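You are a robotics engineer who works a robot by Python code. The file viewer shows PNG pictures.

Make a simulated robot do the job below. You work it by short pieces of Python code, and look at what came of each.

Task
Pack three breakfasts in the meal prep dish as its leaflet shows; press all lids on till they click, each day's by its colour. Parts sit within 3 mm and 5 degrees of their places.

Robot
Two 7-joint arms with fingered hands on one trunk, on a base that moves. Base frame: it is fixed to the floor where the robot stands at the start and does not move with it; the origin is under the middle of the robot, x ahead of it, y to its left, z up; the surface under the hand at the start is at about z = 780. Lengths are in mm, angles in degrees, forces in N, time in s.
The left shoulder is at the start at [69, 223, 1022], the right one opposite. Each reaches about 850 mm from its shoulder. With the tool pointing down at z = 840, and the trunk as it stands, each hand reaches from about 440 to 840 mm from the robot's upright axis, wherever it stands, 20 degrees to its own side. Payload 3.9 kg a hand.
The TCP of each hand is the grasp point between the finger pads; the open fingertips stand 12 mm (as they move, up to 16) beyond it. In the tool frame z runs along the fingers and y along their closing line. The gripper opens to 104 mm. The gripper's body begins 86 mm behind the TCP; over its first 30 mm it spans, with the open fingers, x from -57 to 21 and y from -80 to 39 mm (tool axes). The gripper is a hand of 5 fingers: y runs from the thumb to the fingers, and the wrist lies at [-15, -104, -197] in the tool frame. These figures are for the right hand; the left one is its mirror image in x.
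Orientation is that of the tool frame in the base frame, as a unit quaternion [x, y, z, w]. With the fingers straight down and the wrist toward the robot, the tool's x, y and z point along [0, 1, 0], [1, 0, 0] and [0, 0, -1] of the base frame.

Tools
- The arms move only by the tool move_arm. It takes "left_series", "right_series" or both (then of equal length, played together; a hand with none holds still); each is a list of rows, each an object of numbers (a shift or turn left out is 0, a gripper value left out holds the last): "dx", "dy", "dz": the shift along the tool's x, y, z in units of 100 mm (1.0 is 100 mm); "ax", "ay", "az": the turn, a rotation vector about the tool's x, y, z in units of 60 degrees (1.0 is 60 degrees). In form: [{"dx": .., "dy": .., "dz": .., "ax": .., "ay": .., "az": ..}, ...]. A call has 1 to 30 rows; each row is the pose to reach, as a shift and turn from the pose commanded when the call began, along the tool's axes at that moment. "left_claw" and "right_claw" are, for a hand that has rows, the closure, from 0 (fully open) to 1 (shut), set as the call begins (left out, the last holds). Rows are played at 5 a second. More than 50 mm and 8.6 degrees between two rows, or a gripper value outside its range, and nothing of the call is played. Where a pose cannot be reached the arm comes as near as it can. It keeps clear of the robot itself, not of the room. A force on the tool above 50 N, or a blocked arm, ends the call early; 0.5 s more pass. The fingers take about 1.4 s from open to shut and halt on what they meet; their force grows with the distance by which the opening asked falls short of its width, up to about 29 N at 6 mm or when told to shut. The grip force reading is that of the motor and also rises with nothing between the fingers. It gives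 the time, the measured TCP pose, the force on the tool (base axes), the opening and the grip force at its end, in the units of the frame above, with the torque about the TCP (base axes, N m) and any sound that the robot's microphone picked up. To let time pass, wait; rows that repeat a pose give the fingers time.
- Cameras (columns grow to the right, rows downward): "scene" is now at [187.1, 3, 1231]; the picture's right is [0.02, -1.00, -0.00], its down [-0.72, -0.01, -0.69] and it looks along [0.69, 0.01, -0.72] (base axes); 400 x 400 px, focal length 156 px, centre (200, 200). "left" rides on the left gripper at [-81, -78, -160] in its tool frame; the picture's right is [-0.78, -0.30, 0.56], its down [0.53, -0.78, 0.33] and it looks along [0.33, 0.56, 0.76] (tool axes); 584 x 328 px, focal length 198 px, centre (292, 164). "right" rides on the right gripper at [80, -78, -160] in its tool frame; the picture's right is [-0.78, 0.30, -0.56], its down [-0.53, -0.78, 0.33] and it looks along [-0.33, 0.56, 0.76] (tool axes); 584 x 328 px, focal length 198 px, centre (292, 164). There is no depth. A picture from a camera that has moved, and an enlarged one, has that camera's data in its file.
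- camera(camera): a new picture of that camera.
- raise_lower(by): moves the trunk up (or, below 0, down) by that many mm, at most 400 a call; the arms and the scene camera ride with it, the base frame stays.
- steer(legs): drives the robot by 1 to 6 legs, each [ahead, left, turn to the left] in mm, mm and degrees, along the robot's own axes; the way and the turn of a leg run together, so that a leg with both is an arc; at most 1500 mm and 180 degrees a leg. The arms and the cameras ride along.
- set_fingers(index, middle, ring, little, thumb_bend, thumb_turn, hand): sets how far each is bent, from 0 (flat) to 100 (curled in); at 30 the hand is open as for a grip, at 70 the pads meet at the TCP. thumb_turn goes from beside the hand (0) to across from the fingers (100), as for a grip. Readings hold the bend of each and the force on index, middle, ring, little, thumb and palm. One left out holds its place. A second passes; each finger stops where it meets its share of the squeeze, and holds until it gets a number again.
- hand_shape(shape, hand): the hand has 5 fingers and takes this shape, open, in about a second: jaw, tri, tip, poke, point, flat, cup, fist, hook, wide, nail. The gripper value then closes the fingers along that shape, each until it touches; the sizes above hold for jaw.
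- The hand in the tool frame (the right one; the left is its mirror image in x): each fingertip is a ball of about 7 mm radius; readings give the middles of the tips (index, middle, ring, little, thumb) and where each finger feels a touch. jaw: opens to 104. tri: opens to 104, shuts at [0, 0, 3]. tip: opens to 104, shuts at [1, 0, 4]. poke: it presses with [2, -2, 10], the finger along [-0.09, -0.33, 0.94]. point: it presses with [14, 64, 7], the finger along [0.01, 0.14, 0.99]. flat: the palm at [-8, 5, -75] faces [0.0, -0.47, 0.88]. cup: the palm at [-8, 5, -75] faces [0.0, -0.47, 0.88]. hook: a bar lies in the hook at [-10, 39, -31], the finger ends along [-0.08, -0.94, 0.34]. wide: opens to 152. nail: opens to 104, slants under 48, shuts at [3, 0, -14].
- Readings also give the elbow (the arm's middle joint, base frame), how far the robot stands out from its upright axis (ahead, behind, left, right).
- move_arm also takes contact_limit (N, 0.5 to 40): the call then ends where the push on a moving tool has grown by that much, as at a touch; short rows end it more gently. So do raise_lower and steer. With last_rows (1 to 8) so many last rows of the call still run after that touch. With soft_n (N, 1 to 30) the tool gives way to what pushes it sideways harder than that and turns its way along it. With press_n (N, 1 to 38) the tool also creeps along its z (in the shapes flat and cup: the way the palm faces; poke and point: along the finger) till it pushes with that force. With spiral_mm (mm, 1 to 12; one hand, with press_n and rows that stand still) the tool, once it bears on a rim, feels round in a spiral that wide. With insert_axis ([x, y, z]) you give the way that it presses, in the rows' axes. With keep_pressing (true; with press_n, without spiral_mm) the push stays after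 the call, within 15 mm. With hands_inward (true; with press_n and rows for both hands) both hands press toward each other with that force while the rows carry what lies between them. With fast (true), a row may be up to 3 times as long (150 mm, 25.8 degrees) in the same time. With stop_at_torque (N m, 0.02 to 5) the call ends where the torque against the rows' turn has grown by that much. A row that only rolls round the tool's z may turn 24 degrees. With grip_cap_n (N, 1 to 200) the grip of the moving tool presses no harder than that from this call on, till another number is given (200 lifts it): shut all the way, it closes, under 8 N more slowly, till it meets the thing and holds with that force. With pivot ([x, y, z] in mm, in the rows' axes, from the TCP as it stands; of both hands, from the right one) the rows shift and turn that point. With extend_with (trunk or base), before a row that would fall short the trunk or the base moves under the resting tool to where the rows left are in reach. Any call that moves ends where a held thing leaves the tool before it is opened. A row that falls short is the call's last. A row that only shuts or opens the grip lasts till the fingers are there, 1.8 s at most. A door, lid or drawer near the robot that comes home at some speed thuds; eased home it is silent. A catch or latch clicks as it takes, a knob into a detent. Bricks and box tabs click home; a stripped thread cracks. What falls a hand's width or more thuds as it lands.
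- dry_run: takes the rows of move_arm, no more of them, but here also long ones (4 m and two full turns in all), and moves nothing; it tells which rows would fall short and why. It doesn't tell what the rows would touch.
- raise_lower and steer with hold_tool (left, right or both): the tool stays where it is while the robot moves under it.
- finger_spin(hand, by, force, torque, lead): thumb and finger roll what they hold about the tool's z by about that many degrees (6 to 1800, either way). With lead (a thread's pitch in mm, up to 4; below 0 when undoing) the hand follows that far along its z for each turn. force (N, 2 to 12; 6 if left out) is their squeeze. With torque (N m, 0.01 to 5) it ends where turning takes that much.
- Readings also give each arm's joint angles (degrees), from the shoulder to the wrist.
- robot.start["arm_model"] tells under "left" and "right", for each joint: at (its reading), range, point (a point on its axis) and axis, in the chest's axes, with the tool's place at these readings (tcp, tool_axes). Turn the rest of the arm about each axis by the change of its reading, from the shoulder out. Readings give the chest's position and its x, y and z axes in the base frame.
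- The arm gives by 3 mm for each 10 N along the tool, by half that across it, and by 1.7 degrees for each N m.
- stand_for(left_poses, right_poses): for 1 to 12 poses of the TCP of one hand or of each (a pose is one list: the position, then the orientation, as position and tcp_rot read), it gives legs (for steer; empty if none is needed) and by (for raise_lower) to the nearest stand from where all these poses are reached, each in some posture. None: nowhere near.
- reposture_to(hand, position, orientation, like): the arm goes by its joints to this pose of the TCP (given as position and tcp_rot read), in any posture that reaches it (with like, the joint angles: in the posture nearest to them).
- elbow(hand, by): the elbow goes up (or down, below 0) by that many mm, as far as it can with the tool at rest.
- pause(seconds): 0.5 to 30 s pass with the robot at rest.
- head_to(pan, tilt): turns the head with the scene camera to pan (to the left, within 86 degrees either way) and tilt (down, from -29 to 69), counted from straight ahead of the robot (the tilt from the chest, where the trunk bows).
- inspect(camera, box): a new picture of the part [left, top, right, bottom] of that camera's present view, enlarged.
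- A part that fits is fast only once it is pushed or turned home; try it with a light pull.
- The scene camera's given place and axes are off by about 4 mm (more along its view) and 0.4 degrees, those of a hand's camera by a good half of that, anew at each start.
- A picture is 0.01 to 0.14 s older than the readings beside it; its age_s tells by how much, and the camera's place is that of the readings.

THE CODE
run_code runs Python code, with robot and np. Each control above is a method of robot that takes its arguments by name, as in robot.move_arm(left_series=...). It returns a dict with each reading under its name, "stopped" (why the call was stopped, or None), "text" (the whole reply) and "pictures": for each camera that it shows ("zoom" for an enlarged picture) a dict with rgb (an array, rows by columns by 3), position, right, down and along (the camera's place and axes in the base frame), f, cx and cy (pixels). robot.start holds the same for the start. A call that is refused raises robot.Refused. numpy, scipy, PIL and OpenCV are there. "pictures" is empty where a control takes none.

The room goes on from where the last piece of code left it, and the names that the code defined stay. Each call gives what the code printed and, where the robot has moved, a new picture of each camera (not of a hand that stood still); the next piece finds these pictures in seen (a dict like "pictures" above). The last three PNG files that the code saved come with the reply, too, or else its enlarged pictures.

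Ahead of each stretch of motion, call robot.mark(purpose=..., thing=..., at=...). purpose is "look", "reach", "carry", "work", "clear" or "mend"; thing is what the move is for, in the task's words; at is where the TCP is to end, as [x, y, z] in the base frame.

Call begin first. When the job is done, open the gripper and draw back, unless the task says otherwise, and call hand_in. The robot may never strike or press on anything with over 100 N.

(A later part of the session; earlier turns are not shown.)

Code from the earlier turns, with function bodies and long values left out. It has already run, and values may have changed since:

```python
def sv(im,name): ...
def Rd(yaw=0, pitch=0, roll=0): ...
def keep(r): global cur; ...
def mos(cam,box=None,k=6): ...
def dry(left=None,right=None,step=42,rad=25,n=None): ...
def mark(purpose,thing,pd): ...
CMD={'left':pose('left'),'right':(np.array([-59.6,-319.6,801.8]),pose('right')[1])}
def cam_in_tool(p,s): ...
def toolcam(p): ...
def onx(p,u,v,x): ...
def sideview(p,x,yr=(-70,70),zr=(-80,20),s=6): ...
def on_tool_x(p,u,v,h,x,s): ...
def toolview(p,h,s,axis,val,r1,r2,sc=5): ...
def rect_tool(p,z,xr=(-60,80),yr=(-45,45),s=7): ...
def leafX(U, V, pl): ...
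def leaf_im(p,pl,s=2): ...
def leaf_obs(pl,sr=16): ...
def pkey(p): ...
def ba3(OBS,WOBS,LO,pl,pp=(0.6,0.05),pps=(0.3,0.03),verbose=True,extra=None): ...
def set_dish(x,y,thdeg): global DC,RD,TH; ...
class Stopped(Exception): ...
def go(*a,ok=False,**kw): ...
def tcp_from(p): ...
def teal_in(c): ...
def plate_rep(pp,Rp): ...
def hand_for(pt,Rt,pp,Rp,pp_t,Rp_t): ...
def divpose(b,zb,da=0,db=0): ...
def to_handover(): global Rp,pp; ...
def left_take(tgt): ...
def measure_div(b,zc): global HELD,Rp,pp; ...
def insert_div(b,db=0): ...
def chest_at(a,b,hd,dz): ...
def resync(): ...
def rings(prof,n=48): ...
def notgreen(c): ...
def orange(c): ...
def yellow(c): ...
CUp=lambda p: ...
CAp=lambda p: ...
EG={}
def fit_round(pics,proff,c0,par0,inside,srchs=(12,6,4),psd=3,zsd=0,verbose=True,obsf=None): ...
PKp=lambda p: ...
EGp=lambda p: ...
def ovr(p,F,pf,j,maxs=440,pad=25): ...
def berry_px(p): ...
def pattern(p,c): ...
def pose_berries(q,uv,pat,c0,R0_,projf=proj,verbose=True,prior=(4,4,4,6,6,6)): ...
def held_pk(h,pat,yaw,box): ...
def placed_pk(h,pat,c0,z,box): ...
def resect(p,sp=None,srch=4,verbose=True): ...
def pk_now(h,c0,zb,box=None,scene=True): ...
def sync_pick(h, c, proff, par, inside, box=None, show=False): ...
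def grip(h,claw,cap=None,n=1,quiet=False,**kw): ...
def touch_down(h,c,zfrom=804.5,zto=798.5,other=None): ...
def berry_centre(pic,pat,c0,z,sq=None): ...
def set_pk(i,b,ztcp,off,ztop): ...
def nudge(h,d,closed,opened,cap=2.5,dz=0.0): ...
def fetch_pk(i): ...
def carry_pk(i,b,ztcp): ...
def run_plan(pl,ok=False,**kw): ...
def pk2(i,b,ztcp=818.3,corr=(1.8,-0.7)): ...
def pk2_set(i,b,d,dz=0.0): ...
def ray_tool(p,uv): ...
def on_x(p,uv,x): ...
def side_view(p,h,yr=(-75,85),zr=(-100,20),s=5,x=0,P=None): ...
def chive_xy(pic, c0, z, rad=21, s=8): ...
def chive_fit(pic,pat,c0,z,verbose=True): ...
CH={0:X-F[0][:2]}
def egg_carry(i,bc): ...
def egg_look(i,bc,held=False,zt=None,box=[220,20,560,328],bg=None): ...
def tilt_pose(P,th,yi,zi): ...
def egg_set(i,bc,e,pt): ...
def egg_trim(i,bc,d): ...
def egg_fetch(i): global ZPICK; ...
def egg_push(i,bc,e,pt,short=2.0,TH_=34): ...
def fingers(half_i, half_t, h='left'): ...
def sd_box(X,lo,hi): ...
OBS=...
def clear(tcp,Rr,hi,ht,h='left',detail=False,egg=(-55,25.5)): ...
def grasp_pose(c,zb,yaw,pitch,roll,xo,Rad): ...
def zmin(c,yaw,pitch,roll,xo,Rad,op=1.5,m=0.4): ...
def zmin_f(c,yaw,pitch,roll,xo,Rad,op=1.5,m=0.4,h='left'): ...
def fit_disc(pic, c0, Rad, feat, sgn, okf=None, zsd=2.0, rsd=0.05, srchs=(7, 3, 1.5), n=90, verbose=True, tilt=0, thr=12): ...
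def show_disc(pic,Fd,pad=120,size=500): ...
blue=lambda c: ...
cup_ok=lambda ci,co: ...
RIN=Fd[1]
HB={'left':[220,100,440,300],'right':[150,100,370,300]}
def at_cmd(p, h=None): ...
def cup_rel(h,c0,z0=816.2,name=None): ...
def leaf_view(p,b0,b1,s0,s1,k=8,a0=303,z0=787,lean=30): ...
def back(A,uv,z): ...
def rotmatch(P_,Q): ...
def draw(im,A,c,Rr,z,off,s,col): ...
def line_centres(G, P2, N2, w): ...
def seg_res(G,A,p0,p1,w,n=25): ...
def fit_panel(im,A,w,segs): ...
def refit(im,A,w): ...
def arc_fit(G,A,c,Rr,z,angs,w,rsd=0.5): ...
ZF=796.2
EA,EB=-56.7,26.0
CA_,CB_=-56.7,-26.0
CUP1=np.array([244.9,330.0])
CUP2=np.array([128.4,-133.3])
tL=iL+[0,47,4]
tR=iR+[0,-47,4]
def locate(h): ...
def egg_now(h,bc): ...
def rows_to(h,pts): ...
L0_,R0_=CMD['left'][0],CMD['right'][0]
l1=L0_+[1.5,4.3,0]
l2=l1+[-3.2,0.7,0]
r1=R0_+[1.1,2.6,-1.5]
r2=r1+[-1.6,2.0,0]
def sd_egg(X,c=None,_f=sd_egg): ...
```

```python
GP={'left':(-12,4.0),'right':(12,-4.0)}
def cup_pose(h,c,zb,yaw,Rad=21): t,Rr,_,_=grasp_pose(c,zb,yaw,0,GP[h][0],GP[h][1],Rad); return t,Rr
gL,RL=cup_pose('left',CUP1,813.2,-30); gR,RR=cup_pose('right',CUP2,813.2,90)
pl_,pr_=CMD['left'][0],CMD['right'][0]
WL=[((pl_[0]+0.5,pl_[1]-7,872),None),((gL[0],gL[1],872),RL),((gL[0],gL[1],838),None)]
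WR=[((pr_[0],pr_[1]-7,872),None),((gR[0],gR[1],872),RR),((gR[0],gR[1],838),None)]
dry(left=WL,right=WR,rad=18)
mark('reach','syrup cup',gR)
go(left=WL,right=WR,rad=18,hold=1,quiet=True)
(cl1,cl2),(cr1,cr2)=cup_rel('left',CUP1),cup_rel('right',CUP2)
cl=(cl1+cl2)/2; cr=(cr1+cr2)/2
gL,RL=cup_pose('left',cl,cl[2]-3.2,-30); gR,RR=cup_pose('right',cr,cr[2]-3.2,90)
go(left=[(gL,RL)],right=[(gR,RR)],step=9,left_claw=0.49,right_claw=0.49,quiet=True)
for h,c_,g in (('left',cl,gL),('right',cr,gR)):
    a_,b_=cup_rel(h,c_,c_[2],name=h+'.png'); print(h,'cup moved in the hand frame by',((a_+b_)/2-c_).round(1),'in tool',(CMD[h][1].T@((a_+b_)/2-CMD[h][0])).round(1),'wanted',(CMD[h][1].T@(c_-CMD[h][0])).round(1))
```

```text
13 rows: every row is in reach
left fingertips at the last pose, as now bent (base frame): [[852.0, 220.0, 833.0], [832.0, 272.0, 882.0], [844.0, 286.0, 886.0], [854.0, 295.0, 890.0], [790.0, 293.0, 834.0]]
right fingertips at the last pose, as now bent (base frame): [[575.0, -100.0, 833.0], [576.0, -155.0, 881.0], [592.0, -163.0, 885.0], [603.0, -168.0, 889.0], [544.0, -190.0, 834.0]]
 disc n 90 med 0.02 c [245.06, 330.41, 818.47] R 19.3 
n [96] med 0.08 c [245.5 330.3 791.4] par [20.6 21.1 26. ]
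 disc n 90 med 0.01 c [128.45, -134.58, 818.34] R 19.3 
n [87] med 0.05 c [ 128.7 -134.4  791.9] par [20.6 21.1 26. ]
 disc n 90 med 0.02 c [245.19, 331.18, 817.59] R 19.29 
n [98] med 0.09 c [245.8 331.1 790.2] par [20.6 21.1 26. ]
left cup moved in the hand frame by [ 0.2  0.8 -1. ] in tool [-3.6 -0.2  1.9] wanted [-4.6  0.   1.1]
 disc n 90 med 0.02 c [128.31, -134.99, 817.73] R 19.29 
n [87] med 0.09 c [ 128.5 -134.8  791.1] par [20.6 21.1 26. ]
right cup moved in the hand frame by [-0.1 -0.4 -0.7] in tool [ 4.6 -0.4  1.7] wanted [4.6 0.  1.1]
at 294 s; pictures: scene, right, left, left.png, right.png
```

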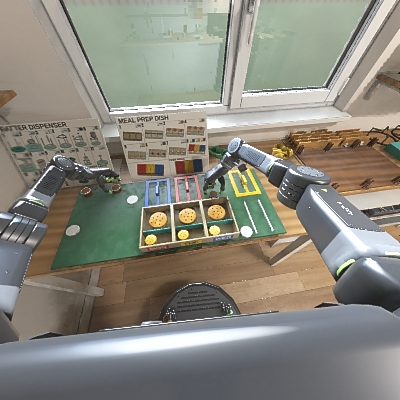

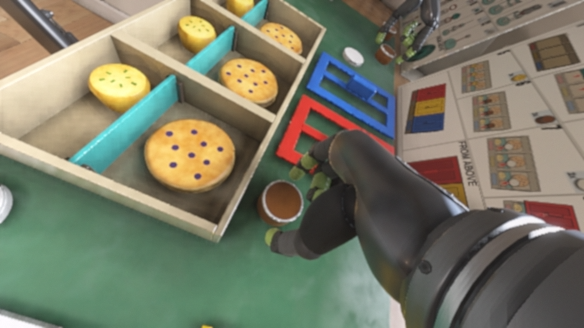

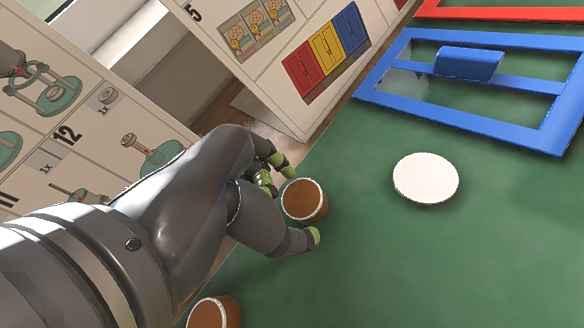

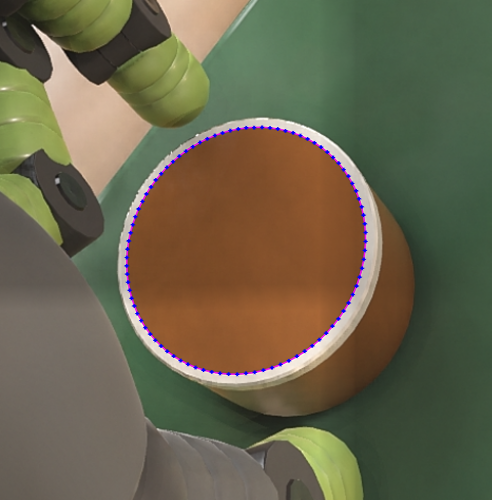

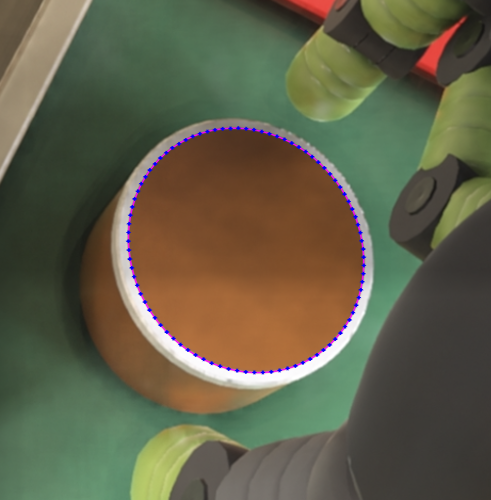

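```python
run_plan({h+'_series':rows_to(h,[CMD[h][0]+[0,0,-1.2]]*3) for h in('left','right')},left_claw=0.70,right_claw=0.70,grip_cap_n=5)
REL={}
def cup_in_tool(h,name=None):
    p=mos(h,HB[h]); q=at_cmd(p); c0=CMD[h][0]+CMD[h][1]@[-4.4 if h=='left' else 4.4,0,1]
    Fd=fit_disc(q,c0,RIN+0.1,blue,1,cup_ok,zsd=2.0,rsd=0.02,tilt=3)
    if name: sv(show_disc(q,Fd),name)
    REL[h]=CMD[h][1].T@(Fd[0]-CMD[h][0]); ft=cur[h+'_fingertips']; print(h,'in tool',REL[h].round(2).tolist(),'gap',cur[h+'_finger_gap'],cur[h+'_finger forces'],ft[0],ft[4],cur[h+'_ft_force'])
for h in('left','right'): cup_in_tool(h,h+'.png')
```

```text
disc n 89 med 0.01 c [243.44, 331.72, 818.06] R 19.39 [0.7 1.2]
left in tool [-4.62, -2.28, -0.3] gap 38.8 [4.2, 0.0, 0.0, 0.0, 4.4, 0.0] [0.4, 22.6, 3.0] [-0.5, -29.1, 3.4] [0.0, -0.5, 0.1]
 disc n 86 med 0.01 c [127.71, -134.36, 816.96] R 19.39 [ 0.2 -0.2]
right in tool [5.41, 0.15, 1.17] gap 35.2 [4.2, 0.1, 0.1, 0.0, 4.2, 0.0] [0.0, 25.8, 3.5] [0.4, -25.7, 3.3] [0.7, -0.1, 0.4]
at 296 s; pictures: scene, right, left, left.png, right.png
```

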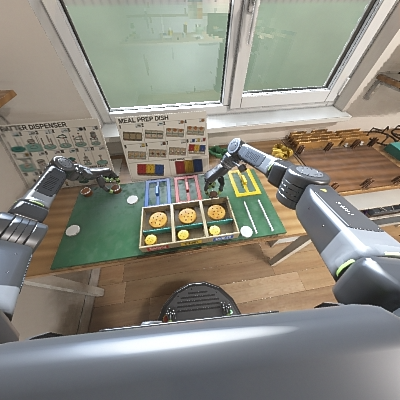

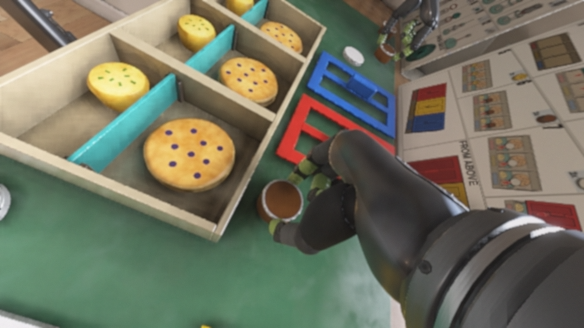

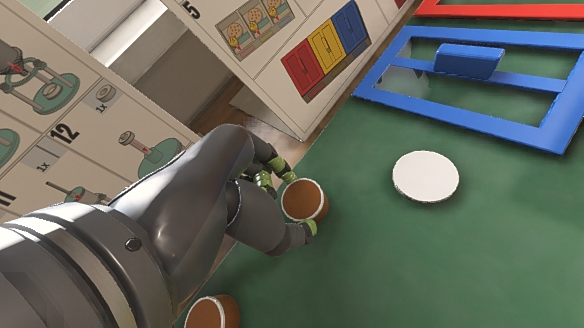

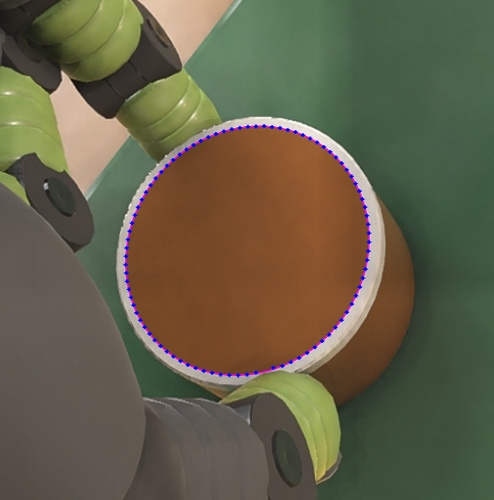

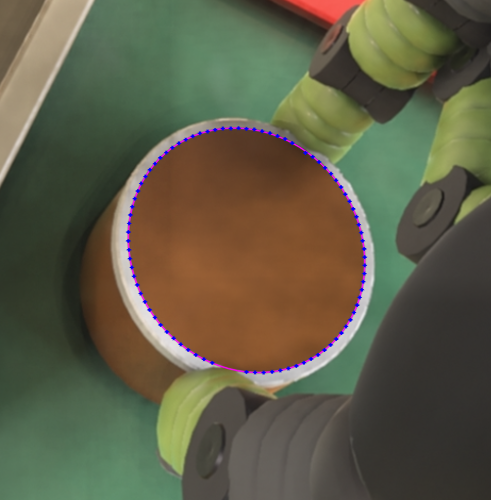

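```python
YW={'left':-49,'right':130}; CAIM=np.array([-56.7,-25.6])
def place_pose(h,bc,zb,Rad=21): return cup_pose(h,CAIM+[0,bc],zb,YW[h],Rad)
def carry_way(h,bc,zb=843,zt=877,Rad=21):
    p_=CMD[h][0]; t,Rr=place_pose(h,bc,zb,Rad); return [((p_[0],p_[1],zt),None),((t[0],t[1],zt),Rr),(t,None)]
WL,WR=carry_way('left',126),carry_way('right',-126)
dry(left=WL+[(place_pose('left',126,826)[0],None)],right=WR+[(place_pose('right',-126,826)[0],None)],rad=18)
def held_look(h,bc,Rad=None,name=None):
    pr,Rt=locate(h); pt=CMD[h][0]; c0=pt+Rt@REL[h]
    Fd=fit_disc(pr,c0,RIN+0.1,blue,1,cup_ok,zsd=1.0,rsd=0.02,tilt=3,srchs=(4,2,1.5)); REL[h]=Rt.T@(Fd[0]-pt); ft=np.array(cur[h+'_fingertips'])
    print('  cup off',(Fd[0]-[CA_,bc+CB_,822.2]).round(1),'in tool',REL[h].round(1),'tips',ft[0,1],ft[4,1],cur[h+'_finger forces'],cur[h+'_ft_force'])
    print('  clear now',{k:float(v) for k,v in clear(pt-[0,bc,0],Rt,ft[0,1],-ft[4,1],h,True).items()})
    sv(show_disc(pr,Fd,pad=330,size=700),(name or h)+'.png'); return Fd[0],Rt
```

```text
14 rows: every row is in reach
left fingertips at the last pose, as now bent (base frame): [[470.0, 117.0, 826.0], [478.0, 150.0, 877.0], [493.0, 159.0, 882.0], [504.0, 165.0, 885.0], [450.0, 166.0, 825.0]]
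right fingertips at the last pose, as now bent (base frame): [[370.0, -75.0, 824.0], [399.0, -95.0, 876.0], [416.0, -91.0, 881.0], [428.0, -88.0, 884.0], [388.0, -122.0, 825.0]]
at 296 s; pictures: scene
```

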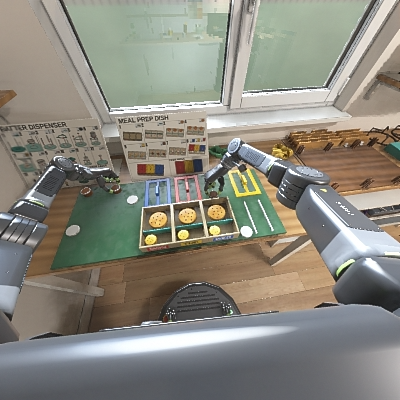

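```python
mark('carry','syrup cup',place_pose('right',-126,829)[0])
go(left=WL,right=WR,rad=18,step=36,hold=1,quiet=True)
cl,Rl=held_look('left',126); cr,Rr_=held_look('right',-126)
```

```text
resect left 31 corr [-0.8  0.3  0.1]
left tcp [-54.2 102.8 845.8] [-49.1   0.  -12.4] cmd [-53.2 103.5 846.3] read [-54.6 101.9 844.3]
 disc n 89 med 0.01 c [-58.79, 101.45, 847.0] R 19.39 [0.9 1. ]
  cup off [-2.1  1.4 24.8] in tool [-4.5 -2.  -0.3] tips 24.0 -27.8 [4.0, 0.0, 0.0, 0.0, 4.0, 0.1] [0.3, 0.6, -1.1]
  clear now {}
resect right 1 corr [0.  0.5 0.1]
right tcp [ -52.1 -148.8  844.6] [129.9  -0.   12.1] cmd [ -53.1 -148.6  846.3] read [ -51.8 -149.1  844.8]
 disc n 86 med 0.01 c [-56.62, -152.08, 844.19] R 19.39 [1.  0.7]
  cup off [ 0.1 -0.1 22. ] in tool [5.4 0.4 1.6] tips 25.8 -25.7 [4.7, 0.1, 0.2, 0.0, 4.7, 0.0] [0.1, 0.8, 0.4]
  clear now {}
at 300 s; pictures: scene, right, left, left.png, right.png
```

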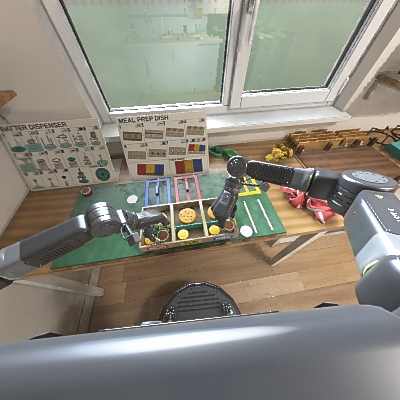

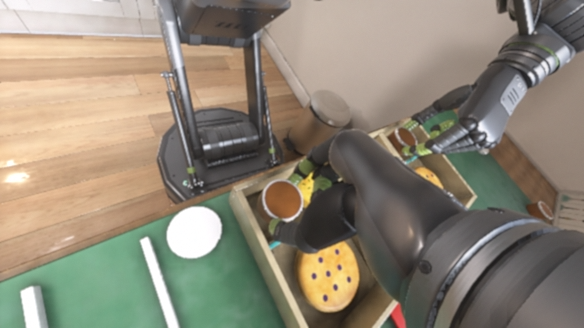

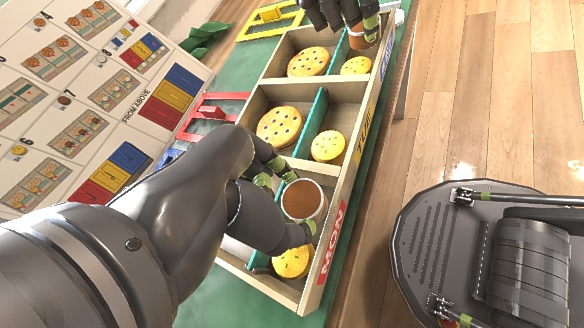

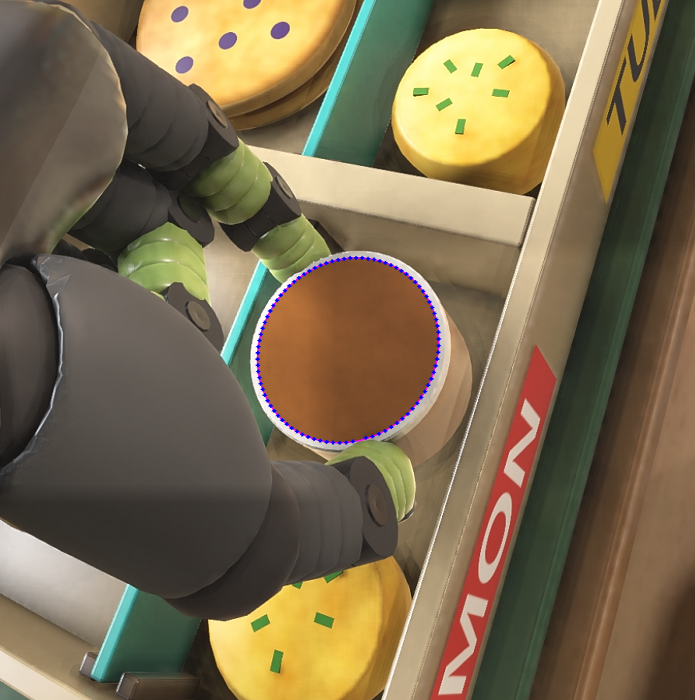

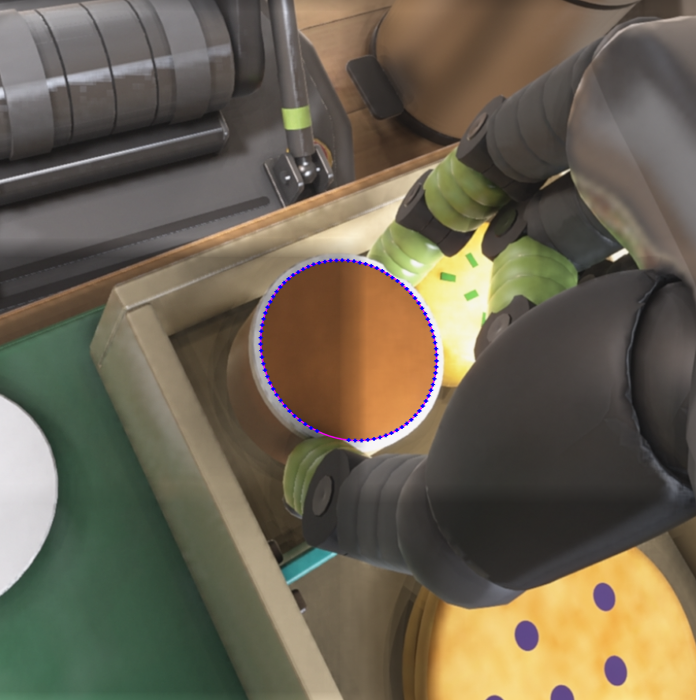

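```python
ps=mos('scene',[125,160,255,255]); psr=resect(ps)
for c0,nm in ((cl,'a'),(cr,'b')):
    try:
        Fd=fit_disc(psr,c0,RIN+0.1,blue,1,cup_ok,zsd=0.3,rsd=0.1,srchs=(4,2.5),thr=6); sv(show_disc(psr,Fd,pad=60,size=500),nm+'.png')
    except Exception as e: print(e)
```

```text
resect scene 37 corr [ 0.1 -0.  -0.2]
 disc n 88 med 0.1 c [-58.94, 101.25, 846.98] R 19.34 
 disc n 61 med 0.12 c [-56.06, -152.54, 844.14] R 19.24
at 300 s; pictures: a.png, b.png
```

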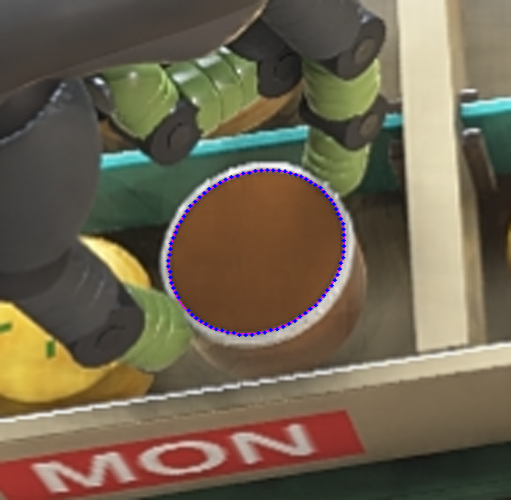

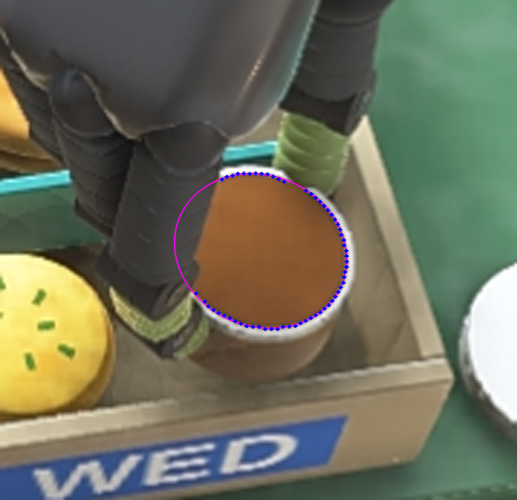

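```python
def lowest(h,aim,Rt,hi,ht,m=0.5,rel=None):
    rel=REL[h] if rel is None else rel
    for ztop in np.arange(845,821.9,-0.25):
        t=np.r_[aim,ztop]-Rt@rel
        if clear(t,Rt,hi,ht,h)<m: break
    return ztop+0.25,{k:float(v) for k,v in clear(t,Rt,hi,ht,h,True).items()}
for aim in ((-56.7,-26),(-56.7,-25.4),(-57.2,-25.2),(-57.5,-24.8)):
    print(aim,'L',lowest('left',aim,Rl,28.4,29.6),'R',lowest('right',aim,Rr_,28.6,29.3))
```

```text
(-56.7, -26) L (np.float64(835.75), {'I:right': 0.4, 'I:div': 2.2, 'I:rib': 0.8, 'T:front': 3.8}) R (np.float64(832.0), {'I:front': 2.8, 'T:right': 2.3, 'T:div': 1.2, 'T:rib': 0.4})
(-56.7, -25.4) L (np.float64(834.5), {'I:right': 0.5, 'I:div': 1.6, 'I:rib': 0.6, 'T:front': 3.7}) R (np.float64(830.5), {'I:front': 2.3, 'T:right': 2.6, 'T:div': 0.6, 'T:rib': 0.5})
(-57.2, -25.2) L (np.float64(834.0), {'I:right': 0.5, 'I:div': 1.8, 'I:rib': 0.7, 'T:front': 3.2}) R (np.float64(829.5), {'I:front': 1.5, 'T:right': 2.6, 'T:div': 0.7, 'T:rib': 0.5})
(-57.5, -24.8) L (np.float64(833.25), {'I:right': 0.5, 'I:div': 1.7, 'I:rib': 0.7, 'T:front': 2.8}) R (np.float64(828.5), {'I:front': 1.0, 'I:egg': 3.9, 'T:right': 2.7, 'T:div': 0.4, 'T:rib': 0.5})
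at 300 s; pictures: none, as the robot has not moved
```

```python
cr=np.array([-56.2,-152.4,844.2]); cl=np.array([-58.85,101.35,847.0])
AIM={'left':np.array([-57.4,-24.9,831.8]),'right':np.array([-57.0,-25.4,829.7])}
def cup_shift(h,bc,c): return [(CMD[h][0]+AIM[h]+[0,bc,0]-c,None)]
def cup_both(h,bc,scene=None):
    c,Rt=held_look(h,bc); pp=scene or resect(mos('scene',[125,160,255,255]))
    try:
        Fd=fit_disc(pp,c,RIN+0.1,blue,1,cup_ok,zsd=0.3,rsd=0.1,srchs=(4,2.5),thr=6); w=0.75 if h=='right' else 0.4
        if len(Fd[2])>35: c=np.r_[(w*Fd[0]+(1-w)*c)[:2],c[2]]
    except Exception as e: print('scene failed')
    print('  => to aim',(AIM[h]+[0,bc,0]-c).round(1)); return c,Rt
go(left=cup_shift('left',126,cl),right=cup_shift('right',-126,cr),step=6,quiet=True,contact_limit=3)
psr=resect(mos('scene',[125,160,255,255])); cl,Rl=cup_both('left',126,psr); cr,Rr_=cup_both('right',-126,psr)
```

```text
resect scene 35 corr [ 0.1 -0.1 -0. ]
resect left 30 corr [-0.   0.7  0.5]
left tcp [-51.8 102.1 830.4] [-49.1  -0.  -12.4] cmd [-52.7 102.6 830.6] read [-51.1 101.7 829.8]
 disc n 88 med 0.01 c [-56.43, 100.76, 831.64] R 19.39 [0.9 1. ]
  cup off [0.3 0.8 9.4] in tool [-4.6 -2.  -0.3] tips 24.0 -27.8 [3.8, 0.1, 0.0, 0.0, 3.9, 0.1] [-1.1, 1.0, -0.6]
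  clear now {'I:right': 1.5, 'I:div': 2.1, 'I:rib': 2.3}
 disc n 88 med 0.1 c [-56.55, 100.63, 831.62] R 19.32 
  => to aim [-0.9  0.4  0.2]
resect right 4 corr [-0.3 -0.7 -0.2]
right tcp [ -54.5 -147.2  832.1] [129.8   0.   12.1] cmd [ -52.9 -147.8  830.1] read [ -54.7 -148.   830.7]
 disc n 87 med 0.01 c [-59.04, -150.41, 831.55] R 19.39 [0.9 0.8]
  cup off [-2.3  1.6  9.4] in tool [5.3 0.5 1.7] tips 25.8 -25.7 [4.8, 0.1, 0.0, 0.1, 4.7, 0.0] [0.5, -0.3, -0.3]
  clear now {'I:front': 1.8}
 disc n 61 med 0.09 c [-58.46, -150.16, 831.49] R 19.19 
  => to aim [ 1.6 -1.2 -1.9]
at 302 s; pictures: scene, right, left, left.png, right.png
```

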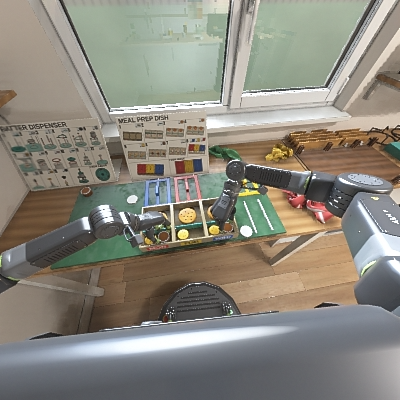

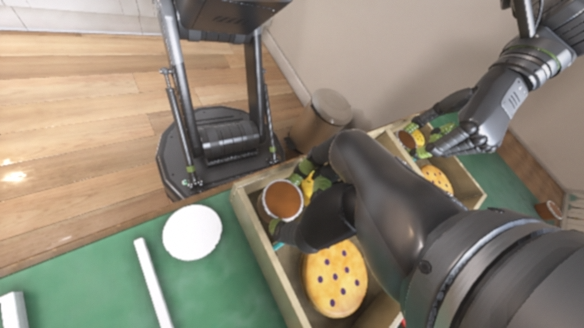

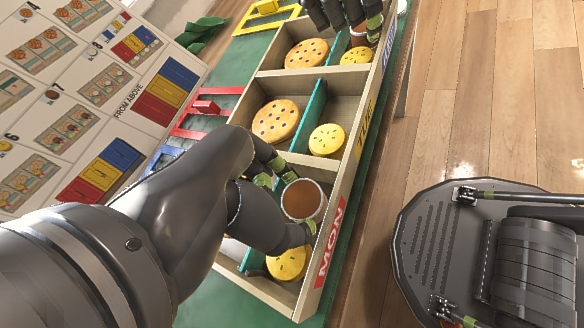

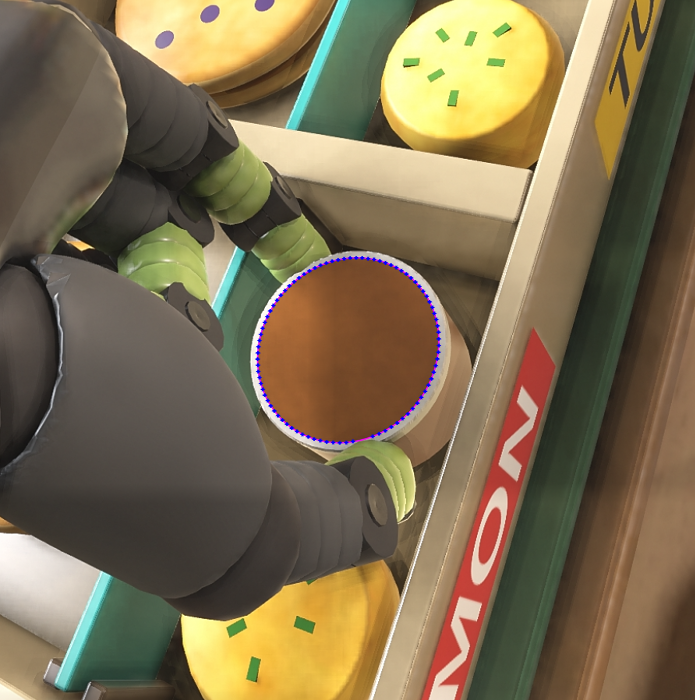

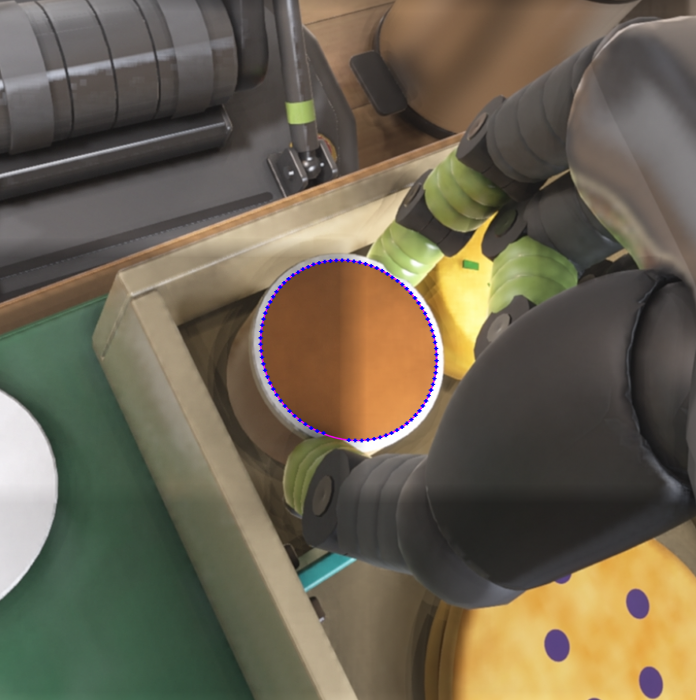

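```python
go(left=cup_shift('left',126,cl),right=cup_shift('right',-126,cr),n=1,hold=1,quiet=True)
psr=resect(mos('scene',[125,160,255,255])); cl,Rl=cup_both('left',126,psr); cr,Rr_=cup_both('right',-126,psr)
```

```text
resect scene 35 corr [ 0.1 -0.  -0.1]
resect left 31 corr [-0.2  0.7 -0.2]
left tcp [-53.  102.6 830.4] [-49.1   0.  -12.4] cmd [-52.7 102.5 830.6] read [-52.8 102.5 830.4]
 disc n 88 med 0.01 c [-57.93, 100.73, 831.79] R 19.39 [0.4 1.1]
  cup off [-1.2  0.7  9.6] in tool [-5.1 -1.8 -0.3] tips 24.0 -27.8 [3.9, 0.0, 0.1, 0.0, 4.2, 0.0] [0.2, 0.1, 0.4]
  clear now {'I:right': 1.9, 'I:div': 3.1, 'I:rib': 3.1, 'T:front': 3.5}
 disc n 88 med 0.12 c [-58.11, 100.64, 831.76] R 19.29 
  => to aim [0.6 0.4 0. ]
resect right 4 corr [ 1.4  0.3 -0.1]
right tcp [ -52.6 -148.7  829.7] [129.8   0.   12.2] cmd [ -52.9 -148.4  830.2] read [ -53.4 -148.3  829.6]
 disc n 87 med 0.01 c [-57.14, -151.84, 829.17] R 19.39 [0.9 0.8]
  cup off [-0.4  0.2  7. ] in tool [5.3 0.5 1.7] tips 25.8 -25.7 [4.8, 0.0, 0.1, 0.0, 4.7, 0.1] [-0.2, -0.6, -0.2]
  clear now {'I:front': 2.8, 'T:div': 2.5, 'T:rib': 2.9}
 disc n 62 med 0.13 c [-56.97, -151.71, 829.11] R 19.2 
  => to aim [0.  0.3 0.5]
at 302 s; pictures: scene, left.png, right.png
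```

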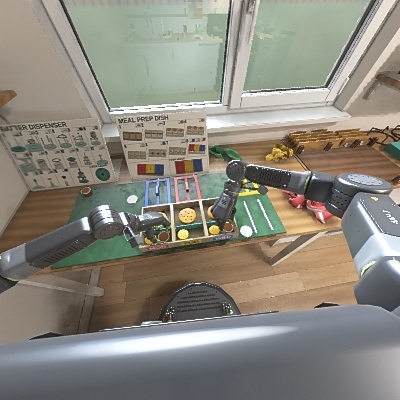

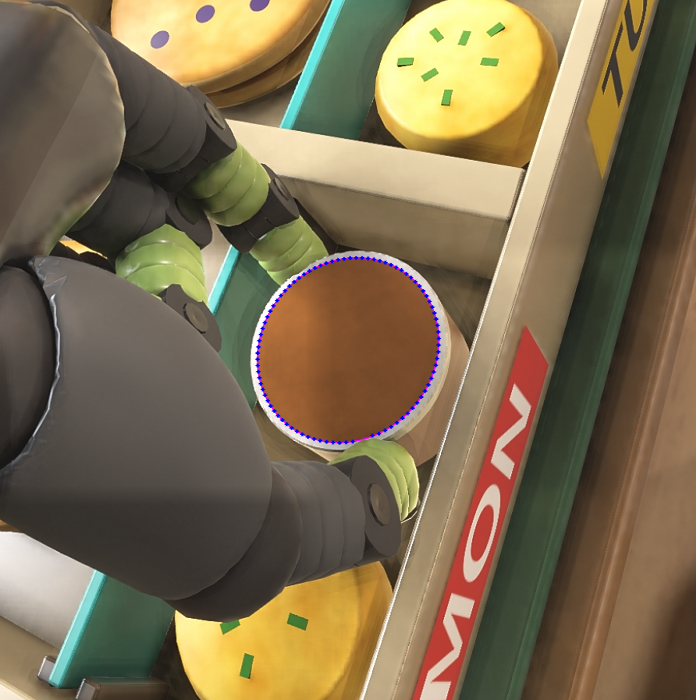

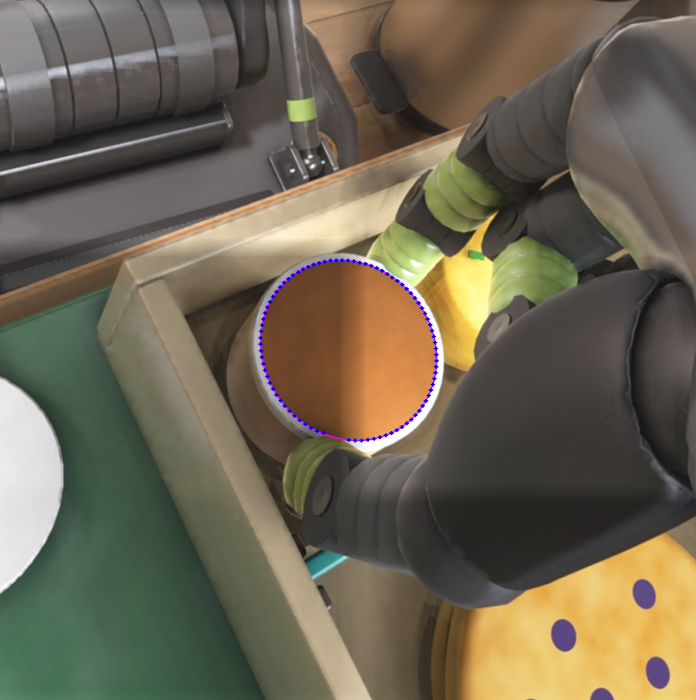

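```python
mark('clear','syrup cup',CMD['right'][0]+[0,0,45])
run_plan({h+'_series':[dict(dx=0.0)]*2 for h in('left','right')},left_claw=0.58,right_claw=0.58,ok=True); print(cur['stopped'],cur.get('heard')); print(cur['text'][:300])
def cup_set_look(h,bc,psr):
    pr,Rt=locate(h); c0=(CA_,bc+CB_,822.2); ft=np.array(cur[h+'_fingertips'])
    Fd=fit_disc(pr,c0,RIN+0.1,blue,1,cup_ok,zsd=3,rsd=0.02,tilt=3,srchs=(6,2,1.5)); print('  off',(Fd[0]-c0).round(1),'tips',ft[0,1],ft[4,1],cur[h+'_finger_gap'],cur[h+'_finger forces'],cur[h+'_ft_force'])
    sv(show_disc(pr,Fd,pad=330,size=600),h+'.png')
    try: F2=fit_disc(psr,np.r_[Fd[0][:2],822.2],RIN,blue,1,cup_ok,zsd=0.1,rsd=0.1,srchs=(4,2.5),thr=6); print('  scene off',(F2[0]-c0).round(1))
    except Exception as e: print('scene failed')
psr=resect(mos('scene',[125,160,255,255])); cup_set_look('left',126,psr); cup_set_look('right',-126,psr)
```

```text
None None
time_s: 303.6
left_position: [462.0, 138.4, 830.5]
left_tcp_rot: [0.976, 0.188, -0.106, 0.02]
left_ft_force: [0.2, -0.4, 0.3]
left_mean force: [0.12, -0.14, -0.01]
left_moment: [0.0, 0.0, -0.03]
left_finger_gap: 44.2
left_gripper_force: 0.1
left_shape: tip
left_bend: [53.0, 93.0, 96.0, 97.0, 52.0, 1
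resect scene 35 corr [ 0.1 -0.  -0.1]
resect left 26 corr [-0.3  0.7 -0.3]
left tcp [-53.1 102.7 830.6] [-49.1   0.  -12.4] cmd [-53.  102.6 830.4] read [-52.8 102.6 830.5]
 disc n 81 med 0.02 c [-54.4, 104.85, 822.86] R 19.39 [-0.1 -0. ]
  off [2.3 4.9 0.7] tips 28.1 -29.7 44.2 [0.0, 0.1, 0.0, 0.0, 0.1, 0.1] [0.2, -0.4, 0.3]
 disc n 84 med 0.08 c [-54.23, 104.93, 822.2] R 19.22 
  scene off [ 2.5  4.9 -0. ]
resect right 2 corr [ 1.4  0.3 -0.2]
right tcp [ -52.6 -148.5  830.1] [129.8  -0.   12.1] cmd [ -52.6 -148.7  829.7] read [ -53.4 -148.1  829.9]
 disc n 90 med 0.01 c [-55.68, -150.81, 822.69] R 19.39 [ 0.2 -0.1]
  off [1.  1.2 0.5] tips 29.0 -30.1 42.3 [0.0, 0.1, 0.1, 0.0, 0.4, 0.0] [-0.9, 0.3, 0.1]
 disc n 64 med 0.09 c [-55.51, -150.62, 822.2] R 19.14 
  scene off [ 1.2  1.4 -0. ]
at 304 s; pictures: scene, right, left, left.png, right.png
```

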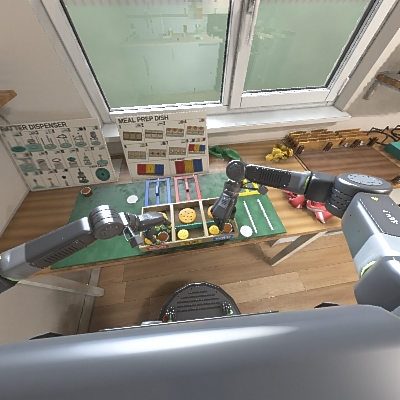

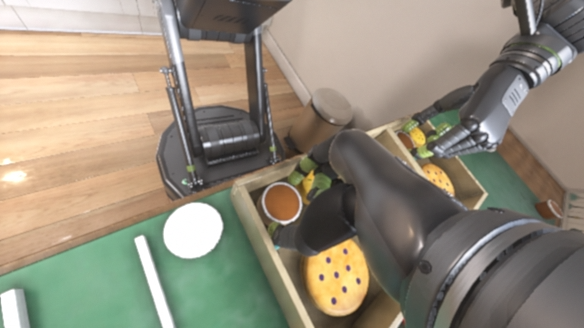

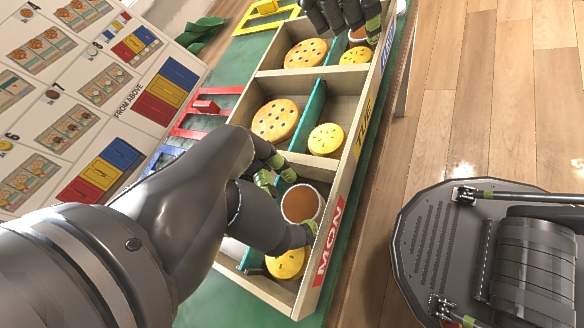

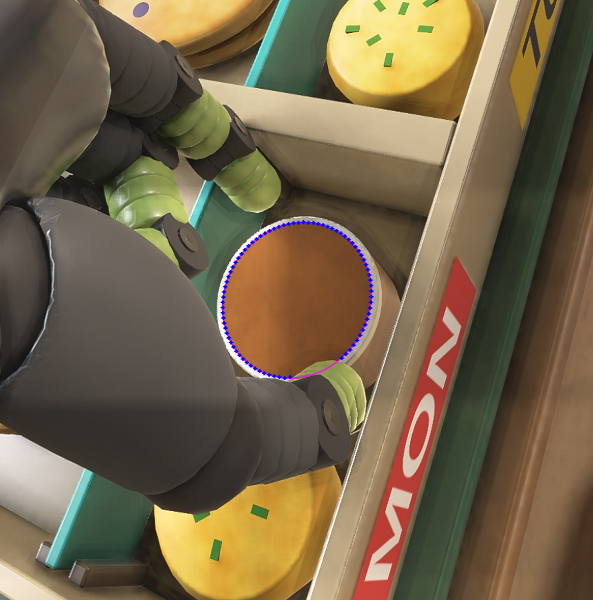

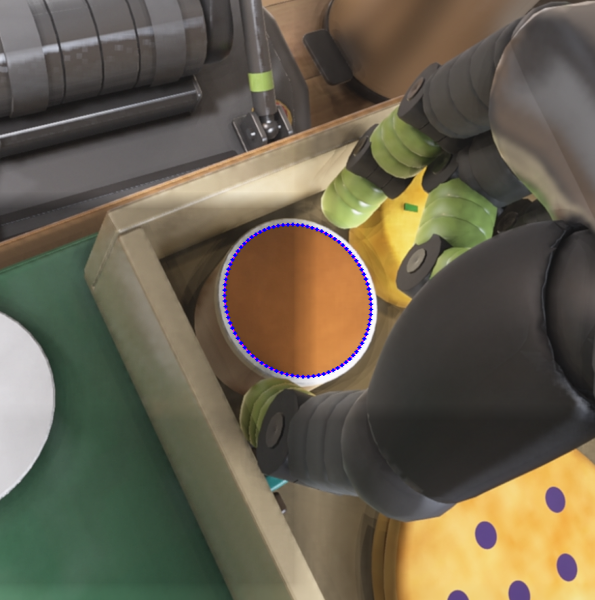

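```python
PUSH={'left':np.array([0,-29.7,2.9]),'right':np.array([0,29.0,3.8])}
def pocket_way(h,bc,P):
    p_,Rt=CMD[h]; t=np.array(P)+[0,bc,0]-Rt@PUSH[h]
    print(h,{k:float(v) for k,v in clear(t-[0,bc,0],Rt,29,29.7,h,True).items()})
    return [((p_[0],p_[1],848),None),((t[0],t[1],848),None),(t,None)]
WL=pocket_way('left',126,(-34.8,3.0,820.3)); WR=pocket_way('right',-126,(-35.6,-1.4,820.3))
mark('mend','syrup cup',WL[-1][0])
go(left=WL,right=WR,rad=6,step=14,hold=1,quiet=True)
def cup_push_look(h,bc,psr):
    pr,Rt=locate(h); c0=np.array((CA_,bc+CB_,822.2)); res=[]
    for pp,zs in ((pr,0.3),(psr,0.1)):
        try:
            Fd=fit_disc(pp,c0+[0,0,0.3],RIN,blue,1,cup_ok,zsd=zs,rsd=0.1,srchs=(7,3,2),thr=6,verbose=False); res.append((len(Fd[2]),Fd[0])); print('  ',pp['cam'],len(Fd[2]),'off',(Fd[0]-c0).round(1))
            if pp is pr: sv(show_disc(pr,Fd,pad=330,size=500),h+'.png')
        except Exception as e: print('  ',pp['cam'],'failed')
    P=CMD[h][0]+Rt@PUSH[h]; c=res[0][1]; print('   pusher',(P-[0,bc,0]).round(1),'rel. to cup',(P-c).round(1),'rho',np.linalg.norm((P-c)[:2]).round(1),cur[h+'_finger forces'],cur[h+'_ft_force']); return res,P
psr=resect(mos('scene',[125,160,255,255])); rl,Pl=cup_push_look('left',126,psr); rr,Pr=cup_push_look('right',-126,psr)
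```

```text
left {'I:right': 2.9, 'T:div': 2.6, 'T:egg': 2.7}
right {'I:div': 3.9, 'T:right': 0.0}
resect scene 39 corr [ 0.  -0.  -0.1]
resect left 31 corr [0.7 2.  0.9]
left tcp [-14.7 107.2 823.8] [-49.1   0.  -12.4] cmd [-14.9 107.  823.1] read [-14.1 106.2 823.8]
   left 90 off [2.4 4.9 0.4]
   scene 90 off [2.3 4.9 0.3]
   pusher [-34.6   3.2 821. ] rel. to cup [19.7 24.3 -1.7] rho 31.3 [0.0, 0.0, 0.1, 0.0, 0.0, 0.1] [0.5, 0.4, 0.5]
resect right 16 corr [ 0.6 -0.2  0.1]
right tcp [ -15.6 -148.3  823.8] [129.9   0.1  12.1] cmd [ -16.4 -149.1  824. ] read [ -15.6 -148.5  823.3]
   right 90 off [1.1 1.3 0.4]
   scene 90 off [1.  1.5 0.3]
   pusher [-34.8  -0.6 820.1] rel. to cup [20.8 24.1 -2.5] rho 31.8 [0.0, 0.0, 0.0, 0.1, 0.0, 0.0] [0.3, 0.2, 0.2]
at 306 s; pictures: scene, right, left, left.png, right.png
```

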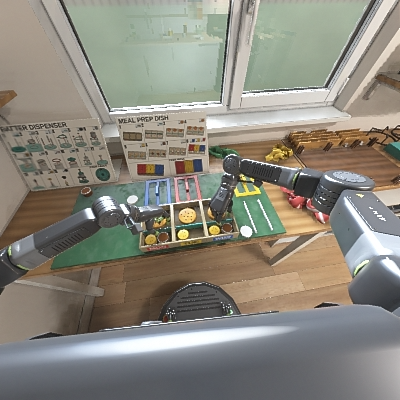

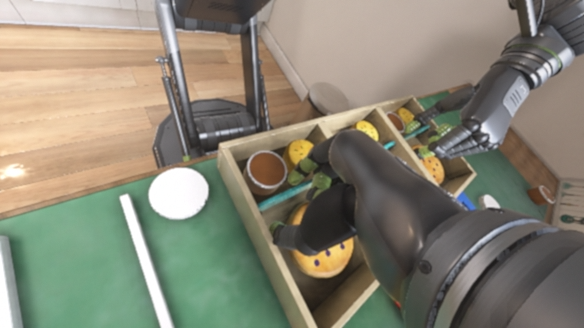

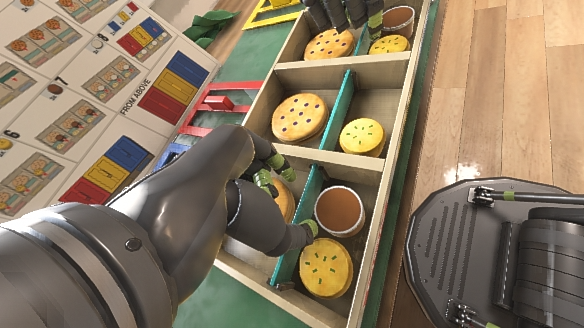

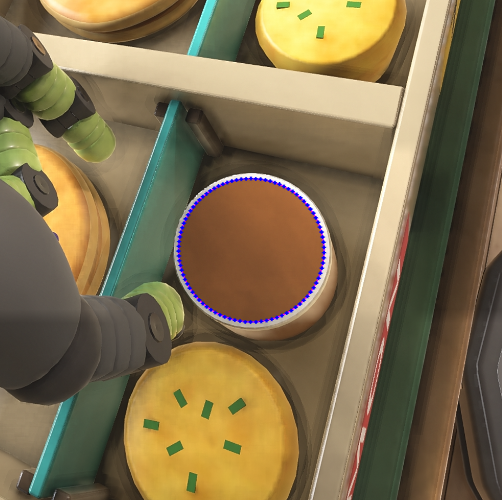

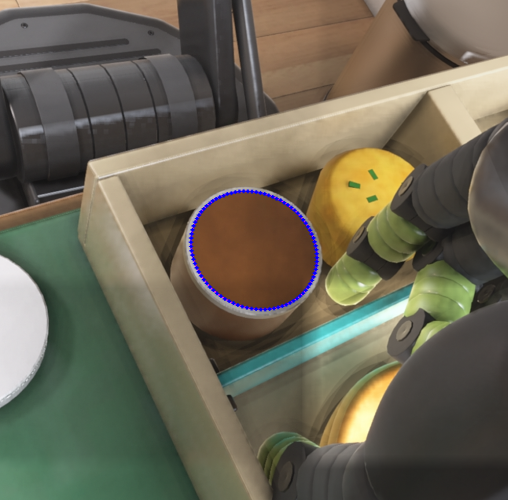

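```python
def pusher_pose(h,bc,P,Rt): return np.array(P)+[0,bc,0]-Rt@PUSH[h],Rt
def pk_clear(t,Rt,h):
    out=99
    for S in fingers(28.5,29.9,h):
        X=t+S[:,:3]@Rt.T; r=np.linalg.norm(X[:,:2]-[31.5,0.3],axis=1); d=np.hypot(np.maximum(r-37.5,0),np.maximum(X[:,2]-814.4,0))-S[:,3]; out=min(out,d.min())
    return round(out,1)
RL2,RR2=Rd(-41,8,-12),Rd(139,-8,12)
WL=[pusher_pose('left',126,(-36.6,3.2,820.6),RL2),pusher_pose('left',126,(-41.0,-1.3,820.4),RL2)]
WR=[pusher_pose('right',-126,(-35.8,-1.0,820.2),RR2),pusher_pose('right',-126,(-38.4,-4.0,820.2),RR2)]
for h,bc,W in (('left',126,WL),('right',-126,WR)):
    for t,Rt in W: print(h,{k:float(v) for k,v in clear(t-[0,bc,0],Rt,28.5,29.9,h,True).items()},'pancake',pk_clear(t-[0,bc,0],Rt,h))
dry(left=WL,right=WR,rad=0)
```

```text
left {'T:egg': 0.8} pancake 7.5
left {'T:egg': 1.5} pancake 10.6
right {'I:div': 3.7, 'I:egg': 3.1} pancake 9.5
right {'I:egg': 3.9} pancake 11.7
2 rows: every row is in reach
left fingertips at the last pose, as now bent (base frame): [[509.0, 106.0, 827.0], [507.0, 149.0, 870.0], [520.0, 161.0, 874.0], [530.0, 168.0, 878.0], [480.0, 156.0, 819.0]]
right fingertips at the last pose, as now bent (base frame): [[398.0, -86.0, 819.0], [428.0, -99.0, 872.0], [444.0, -92.0, 876.0], [456.0, -86.0, 880.0], [427.0, -137.0, 828.0]]
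at 306 s; pictures: scene
```

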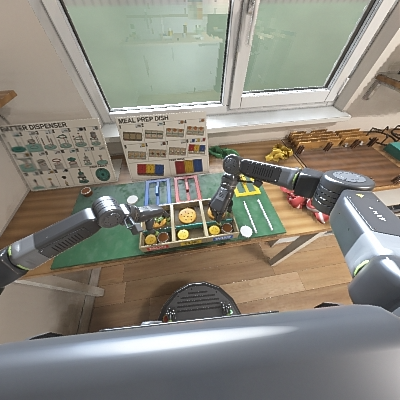

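```python
go(left=[pusher_pose('left',126,(-35.7,2.1,820.7),RL2)],right=[pusher_pose('right',-126,(-35.9,-1.4,820.2),RR2)],n=3,hold=1,quiet=True)
psr=resect(mos('scene',[125,160,255,255])); rl,Pl=cup_push_look('left',126,psr); rr,Pr=cup_push_look('right',-126,psr)
```

```text
resect scene 39 corr [ 0.  -0.1 -0. ]
resect left 33 corr [-0.   2.1  0.3]
left tcp [-13.4 109.6 827.9] [-41.4   8.2 -12. ] cmd [-13.4 109.5 827.6] read [-12.7 109.6 828.4]
   left 90 off [2.3 4.8 0.4]
   scene 90 off [2.4 4.8 0.3]
   pusher [-35.6   2.3 820.9] rel. to cup [18.8 23.5 -1.8] rho 30.1 [0.1, 0.0, 0.0, 0.1, 0.0, 0.0] [0.4, -0.4, 0.5]
resect right 15 corr [ 0.7  0.6 -1.1]
right tcp [ -14.5 -145.2  827.2] [138.9  -7.9  11.9] cmd [ -14.1 -145.3  827.9] read [ -14.8 -145.   827.2]
   right 90 off [1.2 1.1 0.3]
   scene 90 off [1.  1.4 0.3]
   pusher [-36.2  -1.3 819.5] rel. to cup [19.3 23.6 -3. ] rho 30.4 [0.1, 0.1, 0.0, 0.0, 0.0, 0.1] [-0.3, -0.2, -0.5]
at 307 s; pictures: scene, right, left, left.png, right.png
```

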